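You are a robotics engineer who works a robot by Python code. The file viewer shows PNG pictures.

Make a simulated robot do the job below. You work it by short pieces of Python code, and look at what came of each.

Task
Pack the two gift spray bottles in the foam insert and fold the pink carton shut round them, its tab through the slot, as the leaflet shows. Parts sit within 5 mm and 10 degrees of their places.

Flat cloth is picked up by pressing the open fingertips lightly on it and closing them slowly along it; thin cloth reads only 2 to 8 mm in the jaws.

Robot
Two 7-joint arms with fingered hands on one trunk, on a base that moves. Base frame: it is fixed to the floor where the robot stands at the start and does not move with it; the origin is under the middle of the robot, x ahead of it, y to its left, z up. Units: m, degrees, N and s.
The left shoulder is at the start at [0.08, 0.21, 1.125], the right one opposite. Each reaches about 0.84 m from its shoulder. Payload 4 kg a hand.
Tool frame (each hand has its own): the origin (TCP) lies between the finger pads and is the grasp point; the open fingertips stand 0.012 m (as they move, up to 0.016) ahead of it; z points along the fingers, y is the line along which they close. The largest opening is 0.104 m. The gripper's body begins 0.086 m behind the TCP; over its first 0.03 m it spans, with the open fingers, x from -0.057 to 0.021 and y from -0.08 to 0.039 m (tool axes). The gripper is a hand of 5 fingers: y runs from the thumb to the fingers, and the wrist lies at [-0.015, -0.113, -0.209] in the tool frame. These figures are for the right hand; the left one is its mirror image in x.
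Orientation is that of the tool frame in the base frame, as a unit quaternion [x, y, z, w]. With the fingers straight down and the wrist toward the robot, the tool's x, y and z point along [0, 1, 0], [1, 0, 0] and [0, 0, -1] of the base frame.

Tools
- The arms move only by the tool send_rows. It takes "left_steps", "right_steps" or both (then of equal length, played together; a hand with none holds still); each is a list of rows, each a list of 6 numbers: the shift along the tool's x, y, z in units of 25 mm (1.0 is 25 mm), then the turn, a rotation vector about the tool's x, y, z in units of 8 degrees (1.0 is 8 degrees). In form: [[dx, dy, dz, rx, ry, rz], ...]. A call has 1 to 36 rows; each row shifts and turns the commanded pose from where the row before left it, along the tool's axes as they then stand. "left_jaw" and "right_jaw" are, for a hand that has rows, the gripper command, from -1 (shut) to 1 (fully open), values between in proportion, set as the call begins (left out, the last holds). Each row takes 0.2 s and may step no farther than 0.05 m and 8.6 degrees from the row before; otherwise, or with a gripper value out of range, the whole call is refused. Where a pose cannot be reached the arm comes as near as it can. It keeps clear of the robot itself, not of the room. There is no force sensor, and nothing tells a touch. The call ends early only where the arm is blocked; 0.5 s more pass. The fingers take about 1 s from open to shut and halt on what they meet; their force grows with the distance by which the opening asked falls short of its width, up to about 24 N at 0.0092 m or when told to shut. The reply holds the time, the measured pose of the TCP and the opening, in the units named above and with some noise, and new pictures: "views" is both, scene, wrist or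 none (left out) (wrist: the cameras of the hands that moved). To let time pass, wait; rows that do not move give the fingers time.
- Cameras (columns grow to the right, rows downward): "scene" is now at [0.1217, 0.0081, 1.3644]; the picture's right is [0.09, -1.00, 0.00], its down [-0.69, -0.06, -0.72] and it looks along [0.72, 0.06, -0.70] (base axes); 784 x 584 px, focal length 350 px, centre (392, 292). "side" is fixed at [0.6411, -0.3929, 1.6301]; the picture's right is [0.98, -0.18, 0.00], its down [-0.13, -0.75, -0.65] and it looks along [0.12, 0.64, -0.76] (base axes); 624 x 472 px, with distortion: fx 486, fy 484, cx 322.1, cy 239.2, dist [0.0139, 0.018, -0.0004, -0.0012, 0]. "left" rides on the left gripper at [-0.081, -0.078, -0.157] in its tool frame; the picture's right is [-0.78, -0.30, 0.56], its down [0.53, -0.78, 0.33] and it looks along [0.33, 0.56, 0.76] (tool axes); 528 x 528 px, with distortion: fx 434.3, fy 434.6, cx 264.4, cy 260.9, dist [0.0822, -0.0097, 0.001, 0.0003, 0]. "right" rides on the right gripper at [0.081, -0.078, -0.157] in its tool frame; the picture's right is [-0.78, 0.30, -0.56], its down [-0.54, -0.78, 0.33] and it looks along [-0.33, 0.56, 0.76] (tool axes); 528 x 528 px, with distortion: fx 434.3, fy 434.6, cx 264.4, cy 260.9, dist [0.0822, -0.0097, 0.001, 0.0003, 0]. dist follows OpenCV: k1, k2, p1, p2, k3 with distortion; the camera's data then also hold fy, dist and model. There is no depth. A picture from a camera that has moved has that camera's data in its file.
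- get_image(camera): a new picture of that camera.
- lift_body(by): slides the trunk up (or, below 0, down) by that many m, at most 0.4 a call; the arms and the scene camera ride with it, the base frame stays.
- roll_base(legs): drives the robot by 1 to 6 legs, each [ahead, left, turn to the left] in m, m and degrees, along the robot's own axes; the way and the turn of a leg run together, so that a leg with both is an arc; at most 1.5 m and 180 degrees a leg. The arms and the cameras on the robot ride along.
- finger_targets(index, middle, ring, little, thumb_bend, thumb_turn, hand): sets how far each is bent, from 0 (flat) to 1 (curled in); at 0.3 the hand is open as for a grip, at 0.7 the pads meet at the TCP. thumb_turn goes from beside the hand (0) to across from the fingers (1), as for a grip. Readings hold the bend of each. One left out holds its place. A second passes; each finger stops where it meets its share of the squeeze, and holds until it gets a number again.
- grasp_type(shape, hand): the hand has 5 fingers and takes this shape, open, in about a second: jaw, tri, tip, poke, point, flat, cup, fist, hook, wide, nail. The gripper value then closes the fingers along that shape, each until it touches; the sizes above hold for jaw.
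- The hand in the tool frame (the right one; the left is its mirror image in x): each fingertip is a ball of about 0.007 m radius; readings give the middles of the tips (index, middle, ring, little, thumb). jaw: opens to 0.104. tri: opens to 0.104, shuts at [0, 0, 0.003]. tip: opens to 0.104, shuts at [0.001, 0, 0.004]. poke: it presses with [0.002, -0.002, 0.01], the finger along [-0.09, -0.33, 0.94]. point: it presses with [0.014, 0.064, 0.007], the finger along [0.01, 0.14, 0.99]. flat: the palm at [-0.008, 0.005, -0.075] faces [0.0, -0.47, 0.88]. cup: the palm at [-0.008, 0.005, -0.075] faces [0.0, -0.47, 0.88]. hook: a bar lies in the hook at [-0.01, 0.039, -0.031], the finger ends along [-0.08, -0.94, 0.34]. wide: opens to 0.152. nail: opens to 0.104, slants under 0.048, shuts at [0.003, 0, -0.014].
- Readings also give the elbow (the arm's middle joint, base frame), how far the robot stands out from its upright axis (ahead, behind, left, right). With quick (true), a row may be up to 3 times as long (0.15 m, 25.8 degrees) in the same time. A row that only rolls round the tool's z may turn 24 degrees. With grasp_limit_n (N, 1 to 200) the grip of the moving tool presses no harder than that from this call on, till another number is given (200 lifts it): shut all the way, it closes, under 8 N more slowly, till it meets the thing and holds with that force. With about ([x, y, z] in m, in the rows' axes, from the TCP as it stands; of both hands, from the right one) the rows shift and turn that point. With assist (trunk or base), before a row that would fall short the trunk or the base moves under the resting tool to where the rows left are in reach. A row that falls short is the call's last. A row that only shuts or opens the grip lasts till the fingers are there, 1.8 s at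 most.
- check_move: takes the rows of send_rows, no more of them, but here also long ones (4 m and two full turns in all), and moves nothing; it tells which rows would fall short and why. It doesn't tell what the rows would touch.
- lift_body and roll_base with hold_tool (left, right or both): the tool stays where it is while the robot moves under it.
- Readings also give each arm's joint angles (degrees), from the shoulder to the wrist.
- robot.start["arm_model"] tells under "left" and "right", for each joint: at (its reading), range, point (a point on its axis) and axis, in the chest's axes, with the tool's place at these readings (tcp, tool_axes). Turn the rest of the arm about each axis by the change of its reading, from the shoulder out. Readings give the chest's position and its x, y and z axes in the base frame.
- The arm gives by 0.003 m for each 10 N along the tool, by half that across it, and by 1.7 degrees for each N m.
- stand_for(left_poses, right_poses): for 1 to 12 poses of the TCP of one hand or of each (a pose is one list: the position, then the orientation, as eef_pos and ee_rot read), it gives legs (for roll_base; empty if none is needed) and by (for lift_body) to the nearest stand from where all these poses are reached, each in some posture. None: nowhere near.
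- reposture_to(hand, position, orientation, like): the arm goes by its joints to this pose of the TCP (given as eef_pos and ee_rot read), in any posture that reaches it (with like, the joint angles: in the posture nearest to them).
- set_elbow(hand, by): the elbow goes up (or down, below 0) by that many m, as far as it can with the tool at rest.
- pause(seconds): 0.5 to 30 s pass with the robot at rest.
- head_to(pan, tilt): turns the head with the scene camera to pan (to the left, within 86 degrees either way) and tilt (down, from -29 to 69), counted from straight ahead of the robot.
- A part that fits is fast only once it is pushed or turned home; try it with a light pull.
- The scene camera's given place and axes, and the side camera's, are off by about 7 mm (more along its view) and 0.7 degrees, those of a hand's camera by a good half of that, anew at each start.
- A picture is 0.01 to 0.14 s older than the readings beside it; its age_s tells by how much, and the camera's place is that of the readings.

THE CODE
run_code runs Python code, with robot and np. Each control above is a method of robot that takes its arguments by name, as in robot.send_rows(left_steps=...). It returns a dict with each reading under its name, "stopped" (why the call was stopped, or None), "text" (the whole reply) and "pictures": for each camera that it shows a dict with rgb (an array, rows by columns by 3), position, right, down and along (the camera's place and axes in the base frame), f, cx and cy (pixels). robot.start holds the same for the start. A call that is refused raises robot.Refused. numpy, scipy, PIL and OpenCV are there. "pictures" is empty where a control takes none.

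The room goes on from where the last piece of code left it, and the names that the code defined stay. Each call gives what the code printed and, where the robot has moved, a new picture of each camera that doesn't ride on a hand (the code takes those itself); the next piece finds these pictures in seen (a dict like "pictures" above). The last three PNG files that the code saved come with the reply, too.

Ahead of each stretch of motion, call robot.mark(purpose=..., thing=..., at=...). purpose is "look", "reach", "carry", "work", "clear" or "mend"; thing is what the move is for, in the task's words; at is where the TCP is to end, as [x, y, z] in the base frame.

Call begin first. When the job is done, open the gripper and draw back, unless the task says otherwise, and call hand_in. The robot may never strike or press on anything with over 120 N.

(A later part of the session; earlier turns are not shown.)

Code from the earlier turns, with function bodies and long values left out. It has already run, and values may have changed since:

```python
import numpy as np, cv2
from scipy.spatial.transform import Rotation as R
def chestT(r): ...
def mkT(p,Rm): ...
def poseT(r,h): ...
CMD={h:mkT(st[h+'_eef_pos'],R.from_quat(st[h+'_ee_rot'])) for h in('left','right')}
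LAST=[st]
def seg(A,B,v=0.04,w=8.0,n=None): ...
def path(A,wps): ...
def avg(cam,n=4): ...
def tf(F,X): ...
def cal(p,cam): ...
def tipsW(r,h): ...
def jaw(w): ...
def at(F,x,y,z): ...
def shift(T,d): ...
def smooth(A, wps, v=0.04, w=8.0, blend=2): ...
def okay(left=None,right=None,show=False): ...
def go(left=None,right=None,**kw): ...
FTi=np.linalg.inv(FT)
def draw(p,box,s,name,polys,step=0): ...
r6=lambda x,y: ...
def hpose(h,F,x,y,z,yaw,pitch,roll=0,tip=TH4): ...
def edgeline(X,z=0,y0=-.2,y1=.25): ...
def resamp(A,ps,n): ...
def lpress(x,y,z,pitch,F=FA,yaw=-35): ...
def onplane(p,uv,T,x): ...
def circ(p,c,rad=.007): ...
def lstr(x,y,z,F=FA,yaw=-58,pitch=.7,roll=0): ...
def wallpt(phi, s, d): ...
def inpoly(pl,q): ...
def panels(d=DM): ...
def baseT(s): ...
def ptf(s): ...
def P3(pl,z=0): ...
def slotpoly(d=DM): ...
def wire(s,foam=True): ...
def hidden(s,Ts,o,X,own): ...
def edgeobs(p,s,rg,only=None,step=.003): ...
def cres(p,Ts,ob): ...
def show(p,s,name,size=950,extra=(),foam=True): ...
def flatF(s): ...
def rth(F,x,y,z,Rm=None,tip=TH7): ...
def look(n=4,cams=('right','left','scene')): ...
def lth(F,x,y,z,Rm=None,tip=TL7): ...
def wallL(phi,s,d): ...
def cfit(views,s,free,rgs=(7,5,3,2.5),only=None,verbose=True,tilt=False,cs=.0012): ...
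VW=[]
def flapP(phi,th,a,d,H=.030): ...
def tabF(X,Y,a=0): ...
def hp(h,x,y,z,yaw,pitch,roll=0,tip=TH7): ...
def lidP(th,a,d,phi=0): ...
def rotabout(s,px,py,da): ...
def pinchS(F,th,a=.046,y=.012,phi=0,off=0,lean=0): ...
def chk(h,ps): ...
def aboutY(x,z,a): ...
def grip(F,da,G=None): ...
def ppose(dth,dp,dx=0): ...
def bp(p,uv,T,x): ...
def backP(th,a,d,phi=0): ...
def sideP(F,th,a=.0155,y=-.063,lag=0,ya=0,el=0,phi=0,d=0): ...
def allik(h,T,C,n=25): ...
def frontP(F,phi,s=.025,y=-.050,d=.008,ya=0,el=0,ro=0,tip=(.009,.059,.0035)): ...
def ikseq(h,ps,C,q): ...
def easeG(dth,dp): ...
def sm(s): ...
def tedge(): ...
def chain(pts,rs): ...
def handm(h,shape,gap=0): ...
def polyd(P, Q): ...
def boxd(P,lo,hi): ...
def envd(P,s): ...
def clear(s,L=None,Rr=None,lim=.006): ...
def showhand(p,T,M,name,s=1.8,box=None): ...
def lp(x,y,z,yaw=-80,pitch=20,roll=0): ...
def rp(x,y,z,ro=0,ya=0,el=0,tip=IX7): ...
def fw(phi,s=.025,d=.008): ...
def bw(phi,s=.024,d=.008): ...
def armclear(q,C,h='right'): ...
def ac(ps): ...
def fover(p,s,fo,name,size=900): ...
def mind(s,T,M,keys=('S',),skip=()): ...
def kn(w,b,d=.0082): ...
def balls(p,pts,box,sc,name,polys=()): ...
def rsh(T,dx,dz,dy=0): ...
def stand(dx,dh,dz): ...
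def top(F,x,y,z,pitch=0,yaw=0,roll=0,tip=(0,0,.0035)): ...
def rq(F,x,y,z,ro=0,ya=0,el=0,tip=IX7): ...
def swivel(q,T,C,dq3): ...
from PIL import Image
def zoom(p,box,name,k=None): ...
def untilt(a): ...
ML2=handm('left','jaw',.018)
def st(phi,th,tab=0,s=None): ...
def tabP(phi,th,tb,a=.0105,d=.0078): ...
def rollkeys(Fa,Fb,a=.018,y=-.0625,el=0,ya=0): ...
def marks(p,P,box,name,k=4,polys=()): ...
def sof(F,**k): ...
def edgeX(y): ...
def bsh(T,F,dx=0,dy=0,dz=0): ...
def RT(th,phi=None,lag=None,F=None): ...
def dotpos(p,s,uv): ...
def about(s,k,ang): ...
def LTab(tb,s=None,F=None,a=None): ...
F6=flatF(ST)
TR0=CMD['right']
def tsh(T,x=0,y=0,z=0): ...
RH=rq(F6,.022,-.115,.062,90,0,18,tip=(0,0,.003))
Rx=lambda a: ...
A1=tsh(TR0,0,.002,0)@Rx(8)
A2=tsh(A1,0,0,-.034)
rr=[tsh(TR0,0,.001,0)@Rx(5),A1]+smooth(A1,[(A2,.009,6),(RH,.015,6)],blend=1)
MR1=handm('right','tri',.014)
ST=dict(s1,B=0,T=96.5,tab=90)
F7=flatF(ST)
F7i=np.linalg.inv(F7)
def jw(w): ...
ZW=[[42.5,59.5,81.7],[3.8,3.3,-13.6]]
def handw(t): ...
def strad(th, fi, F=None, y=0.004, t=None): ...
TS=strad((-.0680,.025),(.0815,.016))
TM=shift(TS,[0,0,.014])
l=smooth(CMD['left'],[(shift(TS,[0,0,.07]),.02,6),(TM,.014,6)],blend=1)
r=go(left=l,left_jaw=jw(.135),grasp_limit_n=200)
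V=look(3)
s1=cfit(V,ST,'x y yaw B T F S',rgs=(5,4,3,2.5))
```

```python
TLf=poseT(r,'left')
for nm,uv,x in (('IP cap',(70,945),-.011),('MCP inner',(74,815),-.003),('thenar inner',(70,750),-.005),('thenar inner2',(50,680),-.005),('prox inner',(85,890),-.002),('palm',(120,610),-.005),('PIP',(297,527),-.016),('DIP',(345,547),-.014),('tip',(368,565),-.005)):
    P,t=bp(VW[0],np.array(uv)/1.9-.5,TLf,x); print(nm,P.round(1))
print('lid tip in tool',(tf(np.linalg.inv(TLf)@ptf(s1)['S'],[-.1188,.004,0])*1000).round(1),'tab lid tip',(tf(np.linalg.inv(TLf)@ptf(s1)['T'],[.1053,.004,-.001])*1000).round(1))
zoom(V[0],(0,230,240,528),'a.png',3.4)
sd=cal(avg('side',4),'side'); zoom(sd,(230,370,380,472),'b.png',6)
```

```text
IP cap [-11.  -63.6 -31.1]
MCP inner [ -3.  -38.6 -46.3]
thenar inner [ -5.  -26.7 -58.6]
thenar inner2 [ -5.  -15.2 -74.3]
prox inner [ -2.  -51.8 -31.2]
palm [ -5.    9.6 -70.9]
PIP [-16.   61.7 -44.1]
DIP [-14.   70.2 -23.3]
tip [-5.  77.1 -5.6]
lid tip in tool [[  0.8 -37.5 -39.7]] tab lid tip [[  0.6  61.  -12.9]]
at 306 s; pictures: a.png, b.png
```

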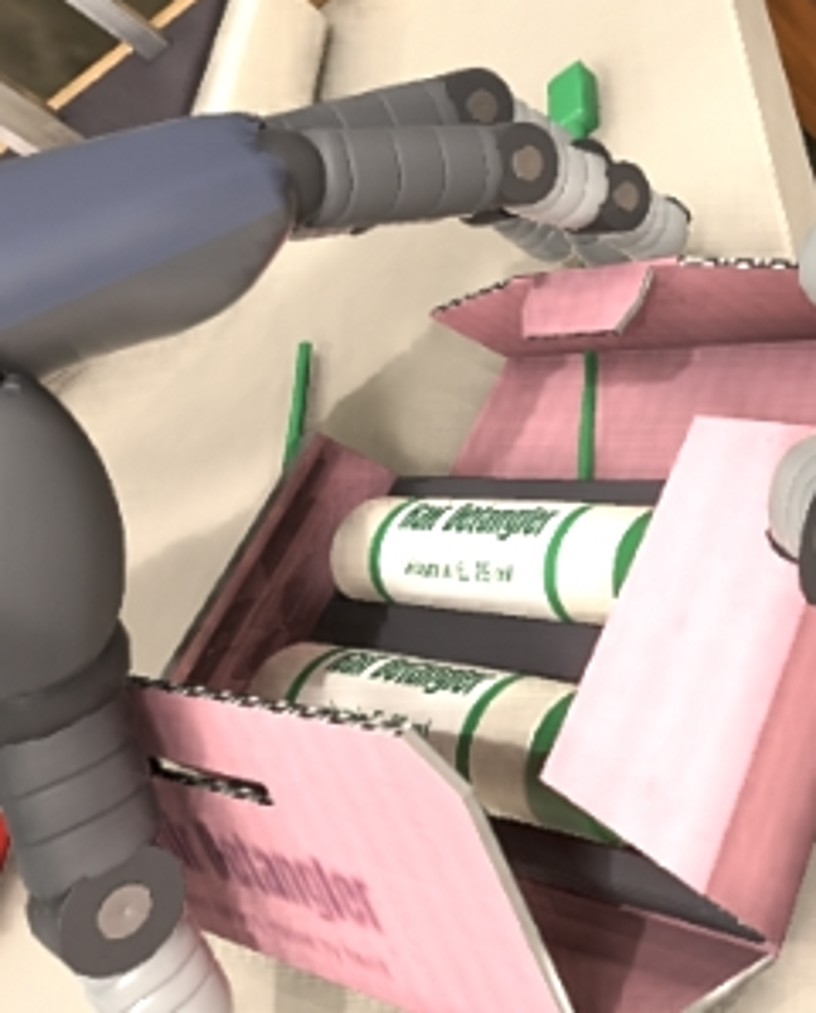

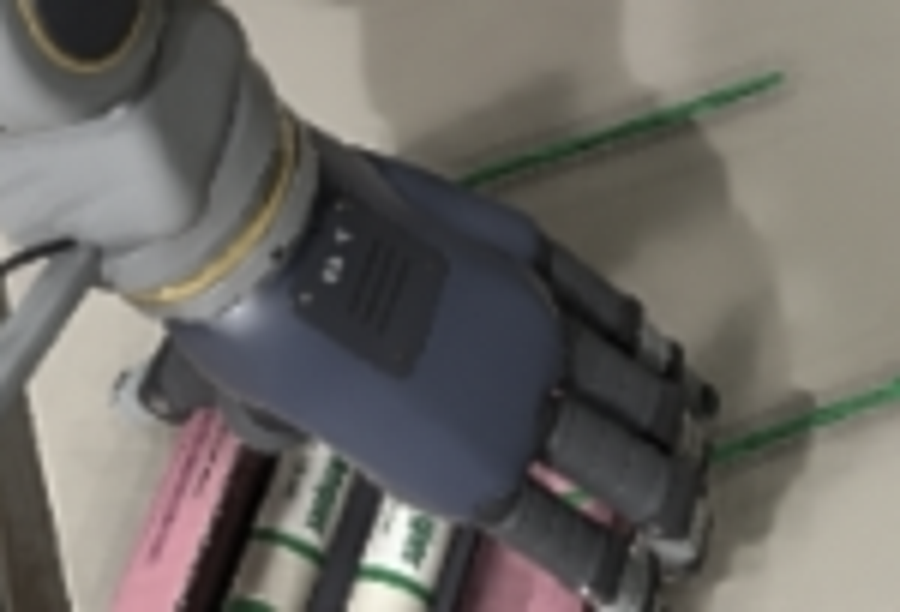

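```python
ZW=[[42.5,59.5,67,74,81.7],[3.8,3.3,-1.0,-6.3,-13.6]]
ST=dict(ST,x=.6426,y=-.1294); F7=flatF(ST); F7i=np.linalg.inv(F7)
def thP(Fa,dz=-.0005):
    x,z=lidP(0,0,0,Fa); return np.array([x-.0077,z-.0005+dz])
def fiP(B,T,a): 
    x,z=backP(T,a,.0077,B); return np.array([x,z-.0005])
TS=strad((-.0675,.0245),(.0807,.0155),t=.0741)
def stage1(s_):
    Fa=50+23*min(1,2*s_); B=45*s_; T=96.5+9*min(1,3*s_); a=.0145-.007*np.radians(T+B-96.5)
    return thP(Fa),fiP(B,T,a)
l0=seg(CMD['left'],TS,n=3)
l=[strad(*stage1(s_)) for s_ in np.linspace(0,1,25)]
for s_ in(0,.25,.5,.75,1): a,b=stage1(s_); print((a*1000).round(1),(b*1000).round(1),round(np.linalg.norm(a-b)*500,1))
r=go(left=l0)
robot.mark(purpose='work',thing='back wall of the pink carton',at=[float(v) for v in l[-1][:3,3]])
r=go(left=[l[0]]+l[:13],left_jaw=jw(.096),grasp_limit_n=6.5); print(r['t'],np.round(np.array(r['left_fingertips'])*1000,1).tolist())
print((tf(F7i,tipsW(r,'left'))*1000).round(1).tolist()); LREST=l[13:]
V=look(2)
best=None
for F0,B0,T0_ in((72,22,105),(62,12,105),(75,30,103),(70,8,112)):
    s=cfit(V,dict(ST,F=F0,B=B0,T=T0_,S=67),'x y yaw B T F S',rgs=(10,7,5,4,3))
    n=sum(len(edgeobs(p,s,2)) for p in VW)
    if best is None or n>best[0]: best=(n,s)
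s1=cfit(V,best[1],'x y yaw B T F S z ry',rgs=(4,3,2.5))
show(VW[0],s1,'a.png',foam=False);show(VW[1],s1,'b.png',foam=False)
```

```text
[-63.7  23.9] [75.8 14.8] 69.9
[-58.4  27.5] [71.  20.6] 64.8
[-52.4  30. ] [66.6 25.9] 59.5
[-52.4  30. ] [61.9 30.6] 57.2
[-52.4  30. ] [56.5 34.5] 54.5
left pos [ 0.6483 -0.1302  0.7744] err mm [-1.7 -1.4  0.4] deg 0.2 gap 0.1342 q [-19.0, 81.7, -117.3, 71.2, 52.3, -49.2, 80.8]
right pos [ 0.6057 -0.2411  0.8236] err mm [-0.5 -0.2  0.3] deg 0.3 gap 0.0133 q [87.4, -11.8, -13.5, 96.8, 73.1, -91.4, -16.3]
left pos [ 0.6505 -0.1288  0.7927] err mm [-0.4  0.5  1.1] deg 0.1 gap 0.1012 q [-18.0, 83.4, -116.3, 74.0, 50.8, -51.0, 82.2]
right pos [ 0.6056 -0.2411  0.8236] err mm [-0.6 -0.2  0.3] deg 0.3 gap 0.0133 q [87.4, -11.8, -13.5, 96.8, 73.1, -91.4, -16.3]
310.7 [[-6.2, 53.6, 3.7], [10.7, 54.3, 3.8], [27.0, 62.4, -1.8], [42.9, 50.9, -15.6], [0.2, -57.6, 1.2]]
[[60.1, -1.8, 26.7], [60.8, 15.1, 26.6], [69.0, 31.4, 31.9], [58.0, 47.3, 46.1], [-51.0, 4.4, 33.1]]
x=0.6410 y=-0.1295 yaw=-27.3(0.1) B=-5.3(0.4) T=130.3(0.3) F=77.8(0.2) S=69.6(0.5) [(250, 0.7), (190, 0.47), (206, 0.25)] cam off [[1.4, 0.4, -3.2], [-0.5, -0.7, -2.7], [-0.9, 0.3, -0.0]]
x=0.6419 y=-0.1297 yaw=-27.4(0.1) B=-4.9(0.5) T=129.1(0.4) F=64.1(0.7) S=62.7(1.5) [(197, 0.78), (143, 0.61), (178, 0.14)] cam off [[1.2, -0.0, -2.4], [-1.2, 0.0, 0.5], [0.0, 0.0, 0.7]]
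x=0.6410 y=-0.1295 yaw=-27.3(0.1) B=-5.3(0.4) T=130.3(0.3) F=77.8(0.2) S=69.6(0.5) [(253, 0.7), (192, 0.48), (206, 0.25)] cam off [[1.4, 0.4, -3.2], [-0.5, -0.7, -2.7], [-0.9, 0.3, 0.0]]
x=0.6410 y=-0.1295 yaw=-27.3(0.1) B=-5.3(0.4) T=130.3(0.3) F=77.8(0.2) S=69.7(0.5) [(249, 0.7), (197, 0.46), (207, 0.25)] cam off [[1.4, 0.5, -3.2], [-0.5, -0.7, -2.7], [-0.9, 0.3, 0.0]]
x=0.6404 y=-0.1289 yaw=-27.3(0.1) B=5.2(1.0) T=123.3(0.8) F=75.1(0.3) S=69.9(0.5) z=0.7615 ry=3.4(0.3) [(243, 0.52), (188, 0.48), (204, 0.18)] cam off [[0.9, 0.3, -0.5], [-0.7, -0.3, -0.3], [-0.2, 0.1, 0.7]]
at 311 s; pictures: scene, side, a.png, b.png
```

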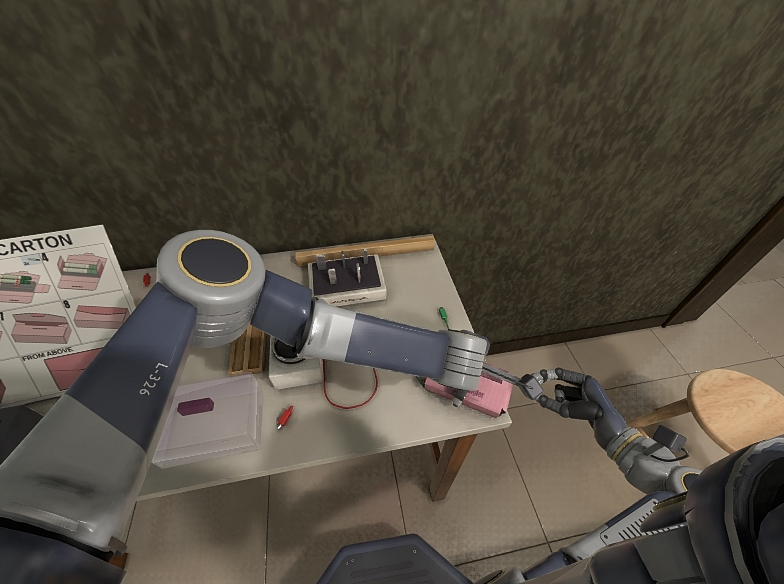

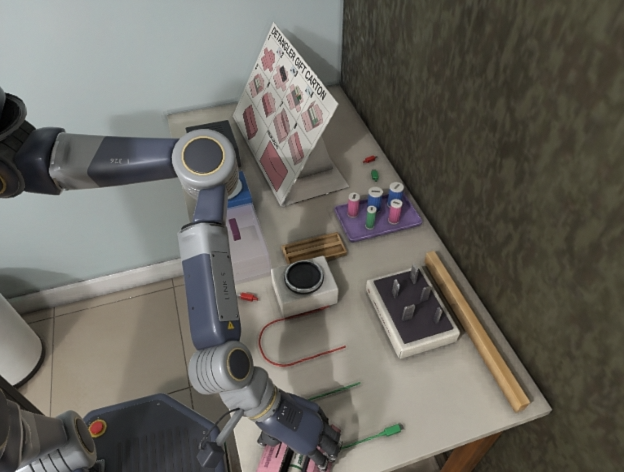

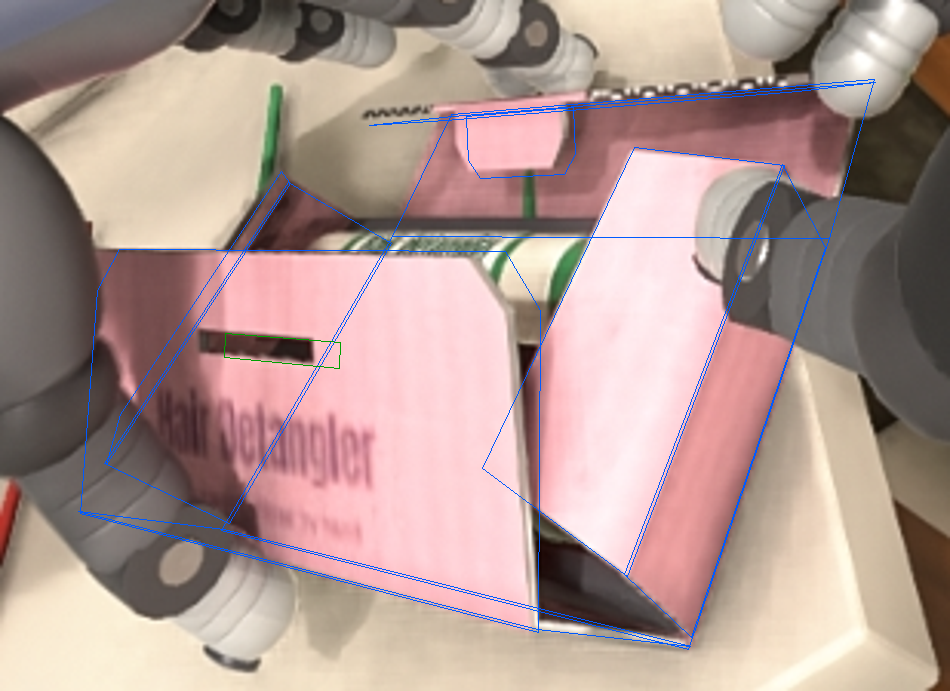

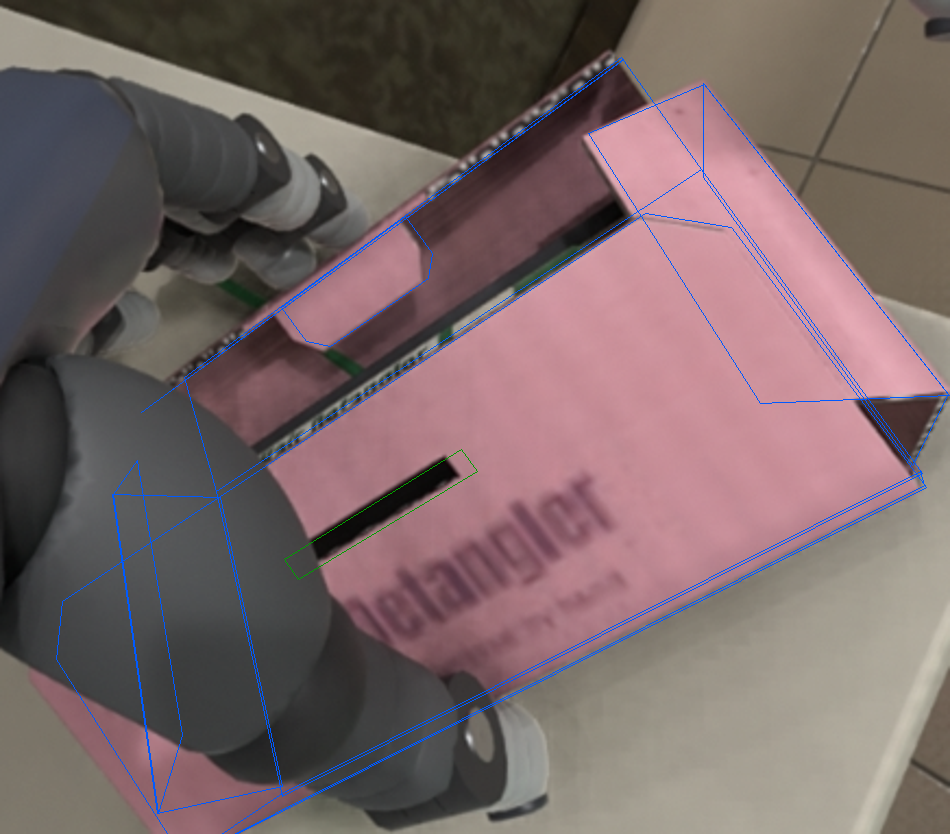

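```python
best=None
for F0,S0,B0,T0_,ry in((76,62,8,116,3),(78,60,14,110,3),(76,63,3,120,1),(77,61,20,104,3)):
    s=cfit(V,dict(s1,F=F0,S=S0,B=B0,T=T0_,ry=ry,z=.7604+ry*.0006),'x y yaw B T F S z ry rx wR dR',rgs=(5,4,3,2.5))
    n=sum(len(edgeobs(p,s,1.5)) for p in VW); print(n)
    if best is None or n>best[0]: best=(n,s,list(VW))
s1=best[1]
show(best[2][0],s1,'a.png',foam=False);show(best[2][1],s1,'b.png',foam=False)
print((tf(np.linalg.inv(ptf(s1)['T']),tipsW(r,'left'))*1000).round(1).tolist()); print((tf(np.linalg.inv(ptf(s1)['F']),tipsW(r,'left'))*1000).round(1).tolist()[4])
zoom(V[0],(120,250,300,400),'c.png',5.5)
```

```text
x=0.6396 y=-0.1293 yaw=-27.5(0.1) B=3.5(0.9) T=123.5(0.7) F=75.1(0.3) S=63.3(0.4) z=0.7631 ry=3.8(0.2) rx=-0.6(0.1) wR=70.0(0.2) dR=75.1(0.7) [(223, 0.32), (195, 0.33), (192, 0.21)] cam off [[1.4, 1.7, -0.4], [-1.1, -1.1, -0.6], [-0.3, -0.6, 1.0]]
603
x=0.6397 y=-0.1292 yaw=-27.5(0.1) B=3.6(0.8) T=121.6(0.6) F=75.1(0.3) S=63.4(0.4) z=0.7630 ry=3.8(0.2) rx=-0.6(0.1) wR=70.0(0.3) dR=75.0(0.7) [(224, 0.4), (187, 0.3), (196, 0.21)] cam off [[1.3, 1.5, -0.2], [-1.0, -1.0, -0.8], [-0.3, -0.5, 1.0]]
582
x=0.6404 y=-0.1294 yaw=-27.5(0.1) B=1.8(0.9) T=126.0(0.7) F=75.1(0.3) S=70.6(0.5) z=0.7621 ry=2.9(0.2) rx=-0.6(0.1) wR=70.1(0.3) dR=74.2(0.9) [(238, 0.47), (206, 0.36), (204, 0.26)] cam off [[1.2, 1.0, -0.5], [-1.0, -0.8, -0.3], [-0.2, -0.2, 0.7]]
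603
x=0.6409 y=-0.1288 yaw=-27.5(0.1) B=9.6(0.9) T=118.9(0.7) F=74.9(0.3) S=69.3(0.5) z=0.7619 ry=2.8(0.2) rx=-0.2(0.1) wR=70.4(0.3) dR=74.8(0.8) [(246, 0.58), (186, 0.41), (206, 0.31)] cam off [[0.5, -0.0, 0.7], [-0.5, -0.3, -1.7], [-0.0, 0.4, 1.1]]
622
[[93.2, -2.7, -8.0], [92.6, 14.2, -8.8], [91.9, 30.4, -18.8], [109.8, 46.4, -18.4], [163.1, 5.5, 78.3]]
[-67.9, 5.5, -7.6]
at 311 s; pictures: a.png, b.png, c.png
```

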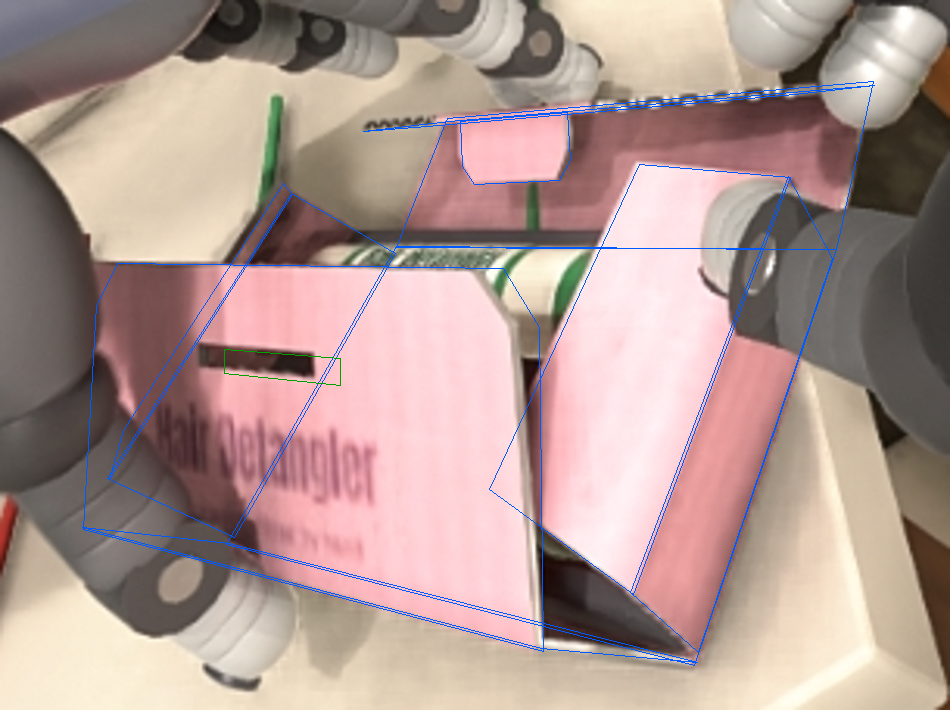

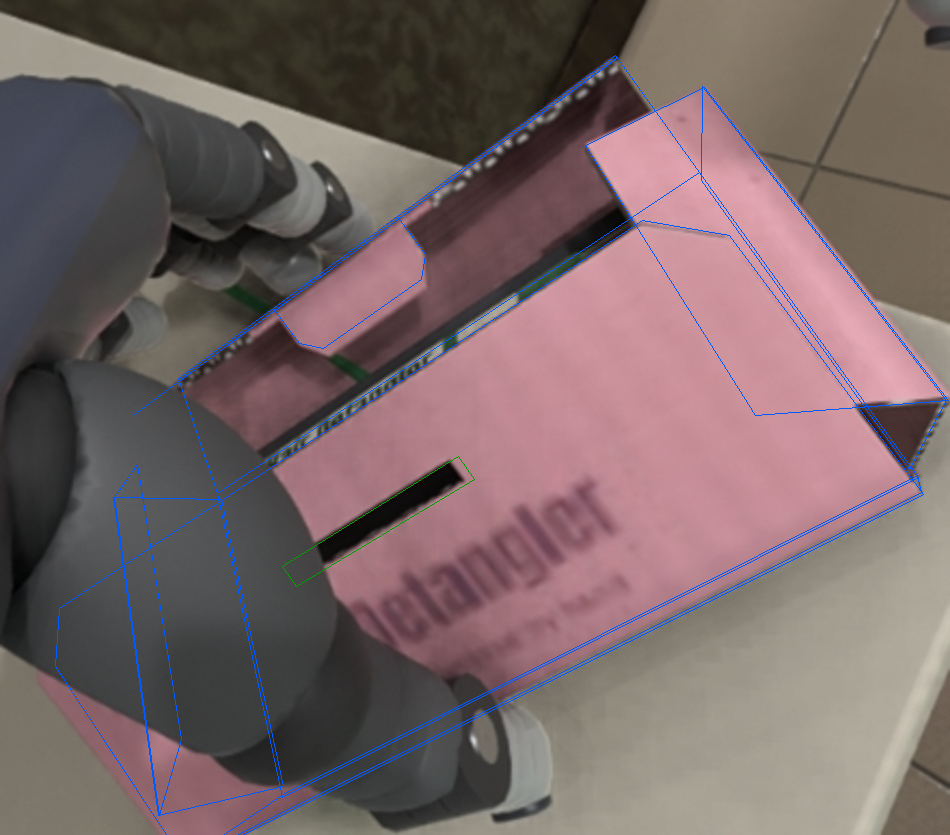

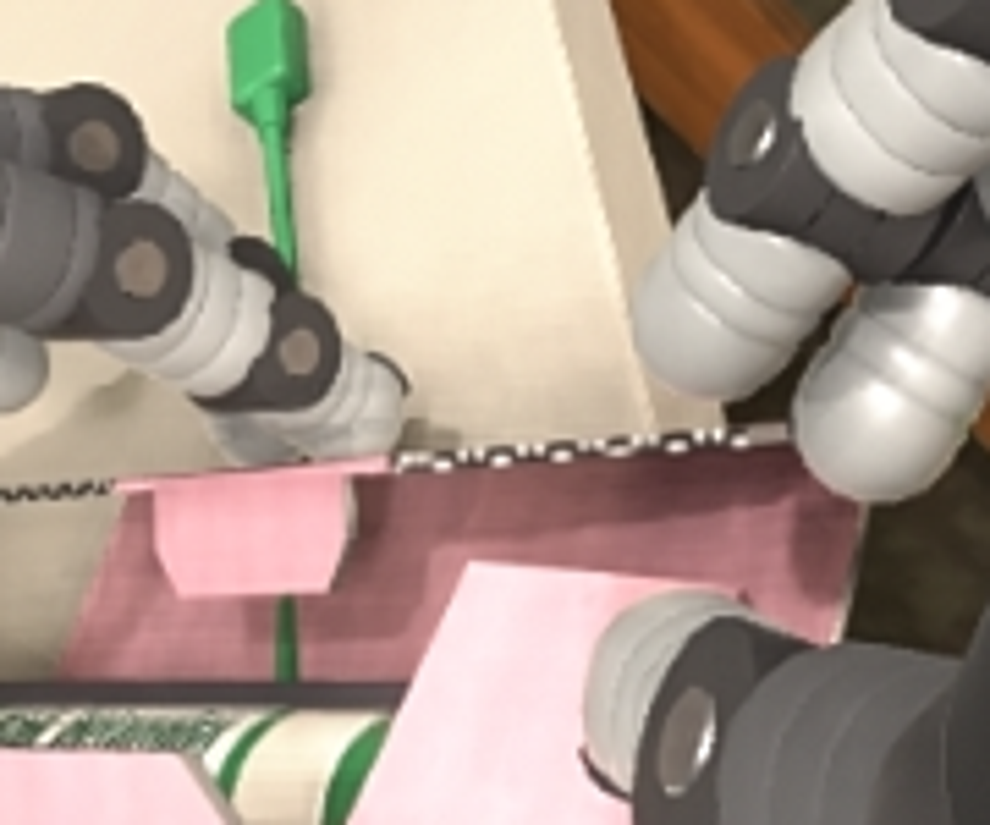

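```python
S7=dict(s1,x=.6405,y=-.1292,yaw=-27.5,z=.7604,rx=0,ry=0,B=0,T=99,F=56,S=67,wR=71,dR=70); F7=flatF(S7); F7i=np.linalg.inv(F7)
C1=chestT(LAST[0]); qR=np.array(LAST[0]['right_joint angles'])
G=.05; MR5=handm('right','tri',G); THG=(0,-(G/2+.0075),.003)
def rth(x,y,z,ro=90,ya=0,el=-8,F=None,tip=None): return rq(F7 if F is None else F,x,y,z,ro,ya,el,tip=THG if tip is None else tip)
for ro,ya,el in((90,0,-8),(90,0,0),(90,-10,-5),(75,0,-5),(105,0,-5),(90,10,-5)):
    ps=[rth(.063,-.092,-.012,ro,ya,el),rth(.063,-.060,-.011,ro,ya,el),rth(.063,-.060,.008,ro,ya,el)]
    pp=path(CMD['right'],[(T,.02,8) for T in ps]); a=ac(pp)
    print(ro,ya,el,a[0],a[1],chk('right',pp)[:24],'|',clear(S7,None,(ps[1],MR5),lim=.008),'|',clear(dict(S7,B=30),None,(ps[2],MR5),lim=.008))
```

```text
90 0 -8 0.137 [ 72.   5. -24.  53. 109. -76. -31.] every row is in reach | Rthumb-B:2.4 Rthumb-T:4.7 | Rthumb-B:-3.4 Rthumb-T:1.2
90 0 0 0.139 [ 76.   2. -25.  62. 100. -73. -28.] every row is in reach | Rthumb-B:0.7 Rthumb-T:4.7 | Rthumb-B:-4.8 Rthumb-T:0.8
90 -10 -5 0.142 [ 67.  12. -23.  48. 105. -81. -29.] every row is in reach | Rthumb-B:1.9 Rthumb-T:4.5 | Rthumb-B:-2.8 Rthumb-T:0.8
75 0 -5 0.139 [ 76.   2. -25.  63.  94. -72. -10.] every row is in reach | Rthumb-B:0.8 Rthumb-T:4.7 | Rthumb-B:-4.5 Rthumb-T:0.7
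105 0 -5 0.137 [ 69.   7. -23.  49. 116. -80. -48.] every row is in reach | Rthumb-B:2.7 Rthumb-T:4.7 | Rthumb-B:-3.1 Rthumb-T:1.2
90 10 -5 0.137 [ 81.  -4. -27.  63. 106. -69. -32.] every row is in reach | Rthumb-B:1.6 Rthumb-T:4.6 | Rthumb-B:-5.5 Rthumb-T:1.2
at 311 s; pictures: scene, side
```

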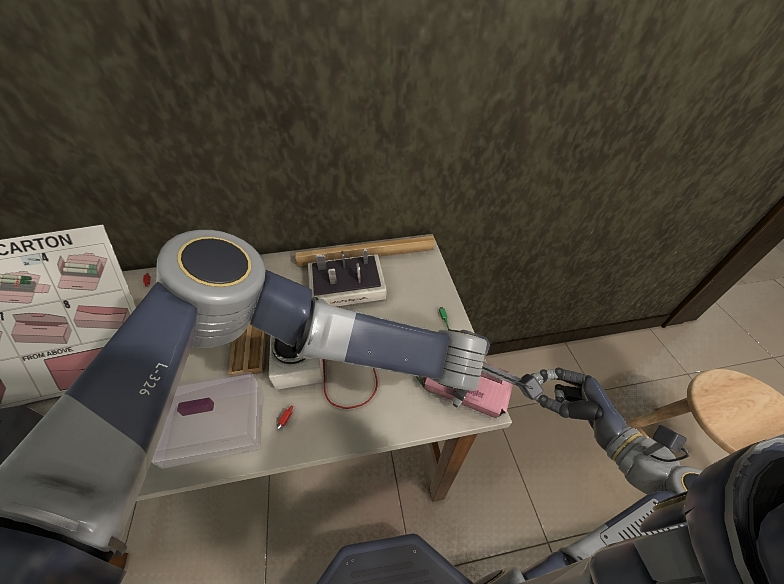

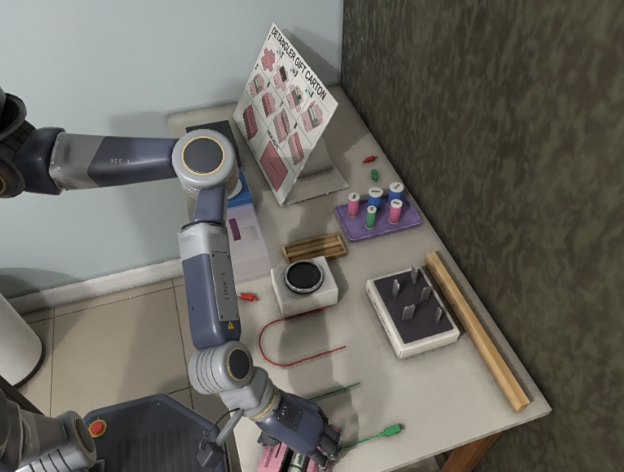

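```python
RO=dict(ro=90,ya=-6,el=-5)
RV=rth(.063,-.088,-.012,**RO)
rr=smooth(CMD['right'],[(rth(.052,-.112,.008,90,-4,3),.016,6),(RV,.014,6)],blend=1)
TS=strad((-.0665,.0255),(.0812,.0100),t=.0741)
l=[CMD['left']]*2+seg(CMD['left'],TS,n=max(5,len(rr)-2))
for b in rr: print(clear(S7,None,(b,MR5),lim=.008))
robot.mark(purpose='mend',thing='back wall of the pink carton (grip at its crease)',at=[float(v) for v in TS[:3,3]])
r=go(l,rr,left_jaw=jw(.135),right_jaw=jaw(G),grasp_limit_n=200); print(r['t'],r['right_elbow'])
V=look(3)
best=None
for dx,F0,S0,T0_ in((0,58,68,99),(.004,60,72,100),(-.004,56,66,99),(.008,60,70,100)):
    g=at(F7,dx,0,0)
    s=cfit(V,dict(S7,x=g[0],y=g[1],F=F0,S=S0,T=T0_),'x y yaw B T F S',rgs=(10,7,5,4,3))
    n=sum(len(edgeobs(p,s,1.5)) for p in VW)
    if best is None or n>best[0]: best=(n,s)
s1=cfit(V,best[1],'x y yaw B T F S z ry',rgs=(4,3,2.5)); Fq=flatF(s1); Fqi=np.linalg.inv(Fq)
for h in('left','right'): print(h,(tf(Fqi,tipsW(r,h))*1000).round(1).tolist())
show(VW[0],s1,'a.png',foam=False);show(VW[1],s1,'b.png',foam=False)
```

```text
left pos [ 0.6466 -0.1292  0.7715] err mm [-1.7 -0.5 -0.3] deg 0.3 gap 0.1382 q [-20.0, 81.8, -116.7, 69.2, 56.9, -50.2, 78.0]
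right pos [ 0.6834 -0.2504  0.7479] err mm [-1.5  0.6 -0.2] deg 0.1 gap 0.0487 q [73.4, 12.2, -24.3, 44.3, 105.4, -83.5, -32.4]
313.6 [0.3238, -0.2085, 0.8705]
x=0.6402 y=-0.1273 yaw=-27.2(0.0) B=-1.0(0.3) T=97.7(0.3) F=58.4(0.2) S=76.7(0.3) [(162, 0.31), (228, 0.39), (174, 0.36)] cam off [[-0.9, -1.4, -0.1], [1.3, 0.1, -1.5], [-0.5, 1.3, -0.2]]
x=0.6403 y=-0.1273 yaw=-27.2(0.0) B=-1.0(0.3) T=97.7(0.3) F=58.4(0.2) S=76.7(0.3) [(162, 0.32), (228, 0.4), (174, 0.36)] cam off [[-0.8, -1.5, -0.1], [1.3, 0.1, -1.5], [-0.4, 1.3, -0.2]]
x=0.6402 y=-0.1275 yaw=-27.1(0.0) B=-0.7(0.3) T=97.3(0.3) F=58.0(0.3) S=57.8(0.5) [(168, 0.37), (207, 0.4), (173, 0.39)] cam off [[-0.7, -1.5, 0.0], [1.3, 0.1, -1.1], [-0.6, 1.4, 0.2]]
x=0.6450 y=-0.1307 yaw=-26.7(0.1) B=-0.0(0.5) T=101.6(0.5) F=57.8(0.6) S=69.2(0.7) [(85, 0.62), (72, 0.48), (178, 0.2)] cam off [[-0.1, -0.7, -0.0], [-2.7, 1.7, -1.9], [2.9, -1.0, 1.7]]
x=0.6401 y=-0.1273 yaw=-27.2(0.0) B=1.5(0.6) T=96.0(0.4) F=57.0(0.3) S=77.0(0.3) z=0.7610 ry=1.1(0.2) [(166, 0.33), (230, 0.36), (171, 0.35)] cam off [[-0.6, -1.2, 0.3], [0.9, 0.1, -0.3], [-0.3, 1.1, -0.1]]
left [[80.7, -4.6, 10.2], [81.8, 12.3, 9.3], [83.5, 27.6, 12.1], [78.9, 44.3, 31.0], [-67.4, 1.9, 26.4]]
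right [[127.1, -83.1, -3.6], [126.2, -82.3, -19.8], [93.5, -144.3, -40.7], [92.7, -149.0, -53.1], [62.2, -89.5, -12.1]]
at 314 s; pictures: scene, side, a.png, b.png
```

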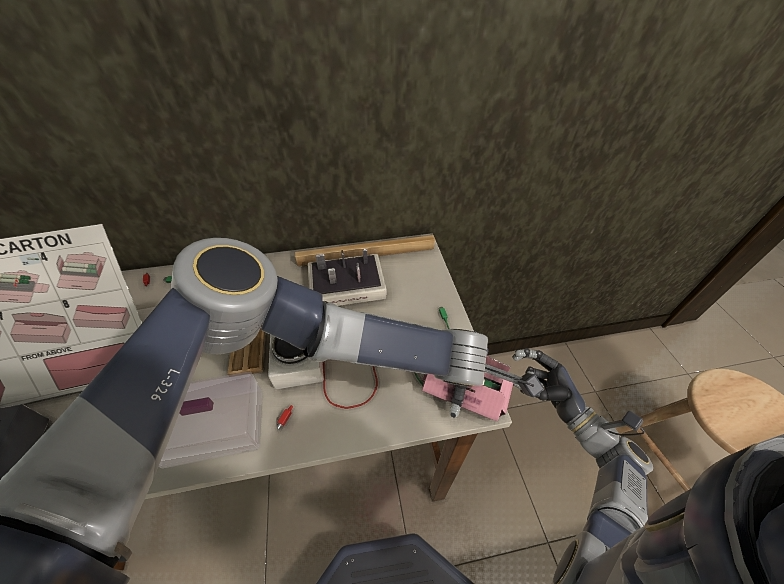

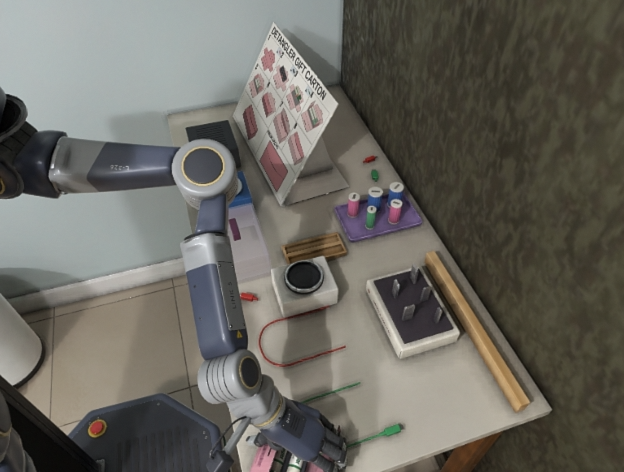

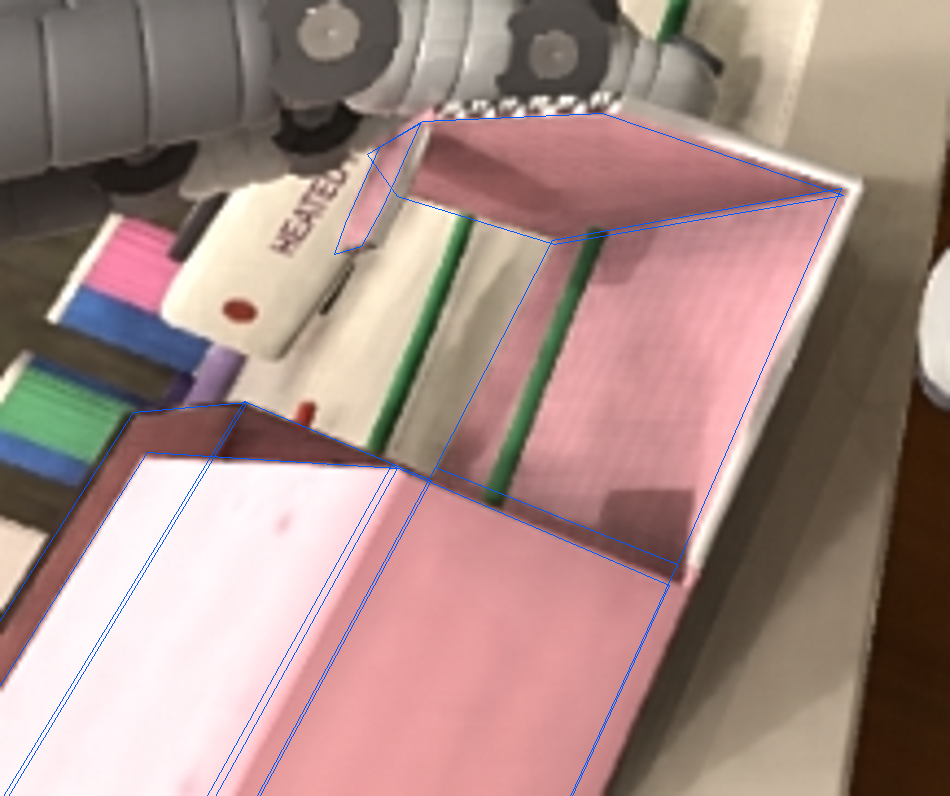

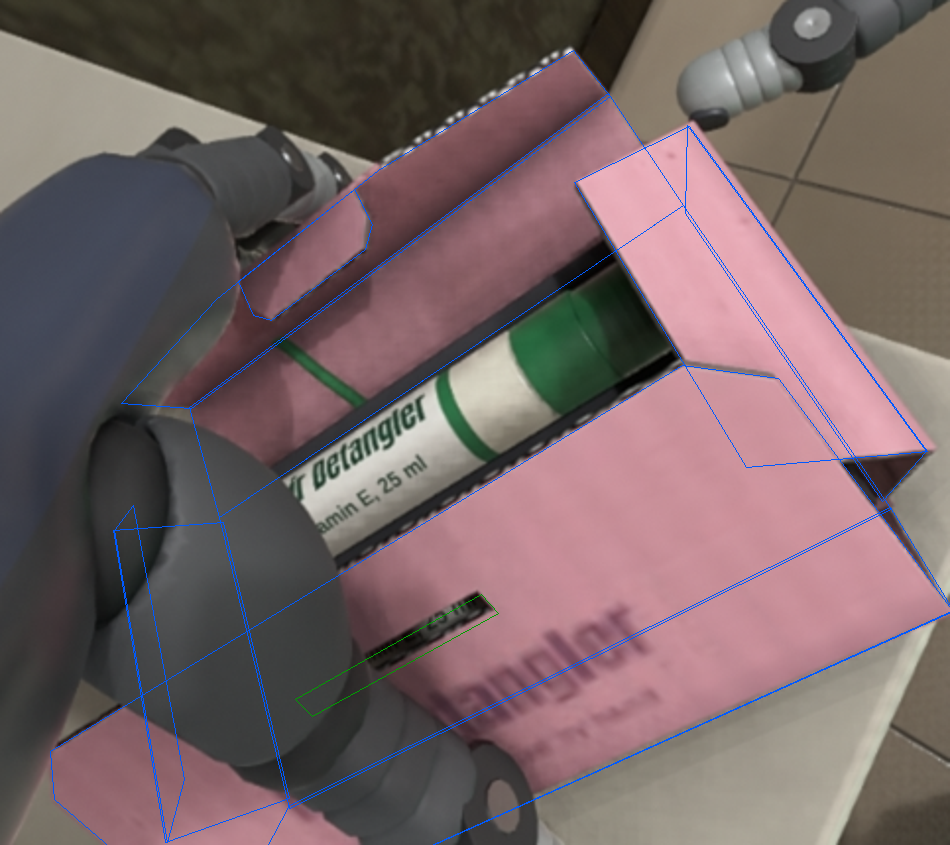

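```python
S7=dict(s1,z=.7604,ry=0,B=0,T=97.5,F=58,y=-.1278); F7=flatF(S7); F7i=np.linalg.inv(F7)
rr=smooth(CMD['right'],[(rth(.0625,-.063,-.0125,**RO),.009,5),(rth(.0625,-.0615,.0045,**RO),.004,5)],blend=1)
print([clear(S7,None,(b,MR5),lim=.004) for b in rr])
robot.mark(purpose='work',thing='back wall of the pink carton',at=[float(v) for v in rr[-1][:3,3]])
r=go(right=rr); print(r['t'],r['right_elbow'])
V=look(3)
best=None
for ry,B0 in((-6,6),(-4,12),(-7,3)):
    s=cfit(V,dict(S7,ry=ry,B=B0,z=.7604-ry*.00061,S=84),'x y yaw B T F S z ry rx',rgs=(10,7,5,4,3))
    n=sum(len(edgeobs(p,s,1.5)) for p in VW)
    if best is None or n>best[0]: best=(n,s,list(VW))
s1=best[1]
for h in('left','right'): print(h,(tf(F7i,tipsW(r,h))*1000).round(1).tolist())
def knees(s,F=None):
    Ts=ptf(s); Fi=F7i if F is None else np.linalg.inv(F)
    return dict(back=(tf(Fi@Ts['B'],[.0697,.004,-.0005])[0]*1000).round(1),front=(tf(Fi@Ts['F'],[-.0676,.004,-.0005])[0]*1000).round(1),tabtip=(tf(Fi@Ts['tab'],[.119,0,-.0005])[0]*1000).round(1),lidtip=(tf(Fi@Ts['S'],[-.1188,0,-.0005])[0]*1000).round(1),hinge=(tf(Fi@Ts['base'],[.0352,0,0])[0]*1000).round(1))
print(knees(s1))
show(best[2][0],s1,'a.png',foam=False);show(best[2][1],s1,'b.png',foam=False)
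```

```text
['', '', 'Rthumb-B:2.9', 'Rthumb-B:0.0 Rthumb-T:3.4', 'Rthumb-B:-3.4 Rthumb-T:1.1', 'Rthumb-B:-6.8 Rthumb-T:-0.3', 'Rthumb-B:-7.7 Rthumb-T:-0.8', 'Rthumb-B:-4.3 Rthumb-T:-1.2']
left pos [ 0.6469 -0.1293  0.7719] err mm [-1.4 -0.6  0.1] deg 0.2 gap 0.1341 q [-20.0, 81.9, -116.7, 69.3, 56.8, -50.3, 78.1]
right pos [ 0.6955 -0.2267  0.7642] err mm [-1.3 -1.1 -0.4] deg 0.3 gap 0.0501 q [71.3, 8.0, -24.3, 52.5, 104.7, -79.4, -28.9]
315.9 [0.319, -0.1919, 0.8665]
x=0.6409 y=-0.1270 yaw=-27.1(0.0) B=1.3(0.6) T=96.7(0.5) F=59.1(0.3) S=78.6(0.3) z=0.7647 ry=-6.2(0.2) rx=0.0(0.1) [(170, 0.33), (217, 0.39), (188, 0.34)] cam off [[-1.8, -1.7, 0.1], [1.3, 0.2, -0.9], [0.4, 1.4, 0.7]]
x=0.6396 y=-0.1272 yaw=-27.0(0.0) B=4.3(0.8) T=106.5(0.6) F=60.8(0.4) S=73.8(0.9) z=0.7654 ry=-4.9(0.3) rx=-0.0(0.1) [(145, 0.45), (165, 0.31), (181, 0.37)] cam off [[-1.9, -0.5, 0.3], [1.4, 0.1, -1.6], [0.6, 0.5, 1.0]]
x=0.6409 y=-0.1270 yaw=-27.1(0.0) B=1.3(0.6) T=96.7(0.5) F=59.1(0.3) S=78.6(0.3) z=0.7647 ry=-6.2(0.2) rx=0.0(0.1) [(170, 0.33), (217, 0.39), (188, 0.34)] cam off [[-1.8, -1.7, 0.2], [1.3, 0.2, -0.9], [0.4, 1.4, 0.8]]
left [[80.7, -4.1, 10.5], [81.9, 12.8, 9.7], [83.6, 28.1, 12.5], [81.7, 46.6, 34.3], [-67.2, 2.9, 28.0]]
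right [[126.8, -56.0, 12.7], [125.9, -55.2, -3.5], [93.2, -117.2, -24.4], [92.3, -121.9, -36.8], [61.5, -63.6, 3.7]]
{'back': array([69.6,  5.2, 12. ]), 'front': array([-54.1,   4.9,  25.9]), 'tabtip': array([47.7,  1.1, 43.2]), 'lidtip': array([-20.2,   1. ,  64.2]), 'hinge': array([35.4,  1.1,  8. ])}
at 316 s; pictures: scene, side, a.png, b.png
```

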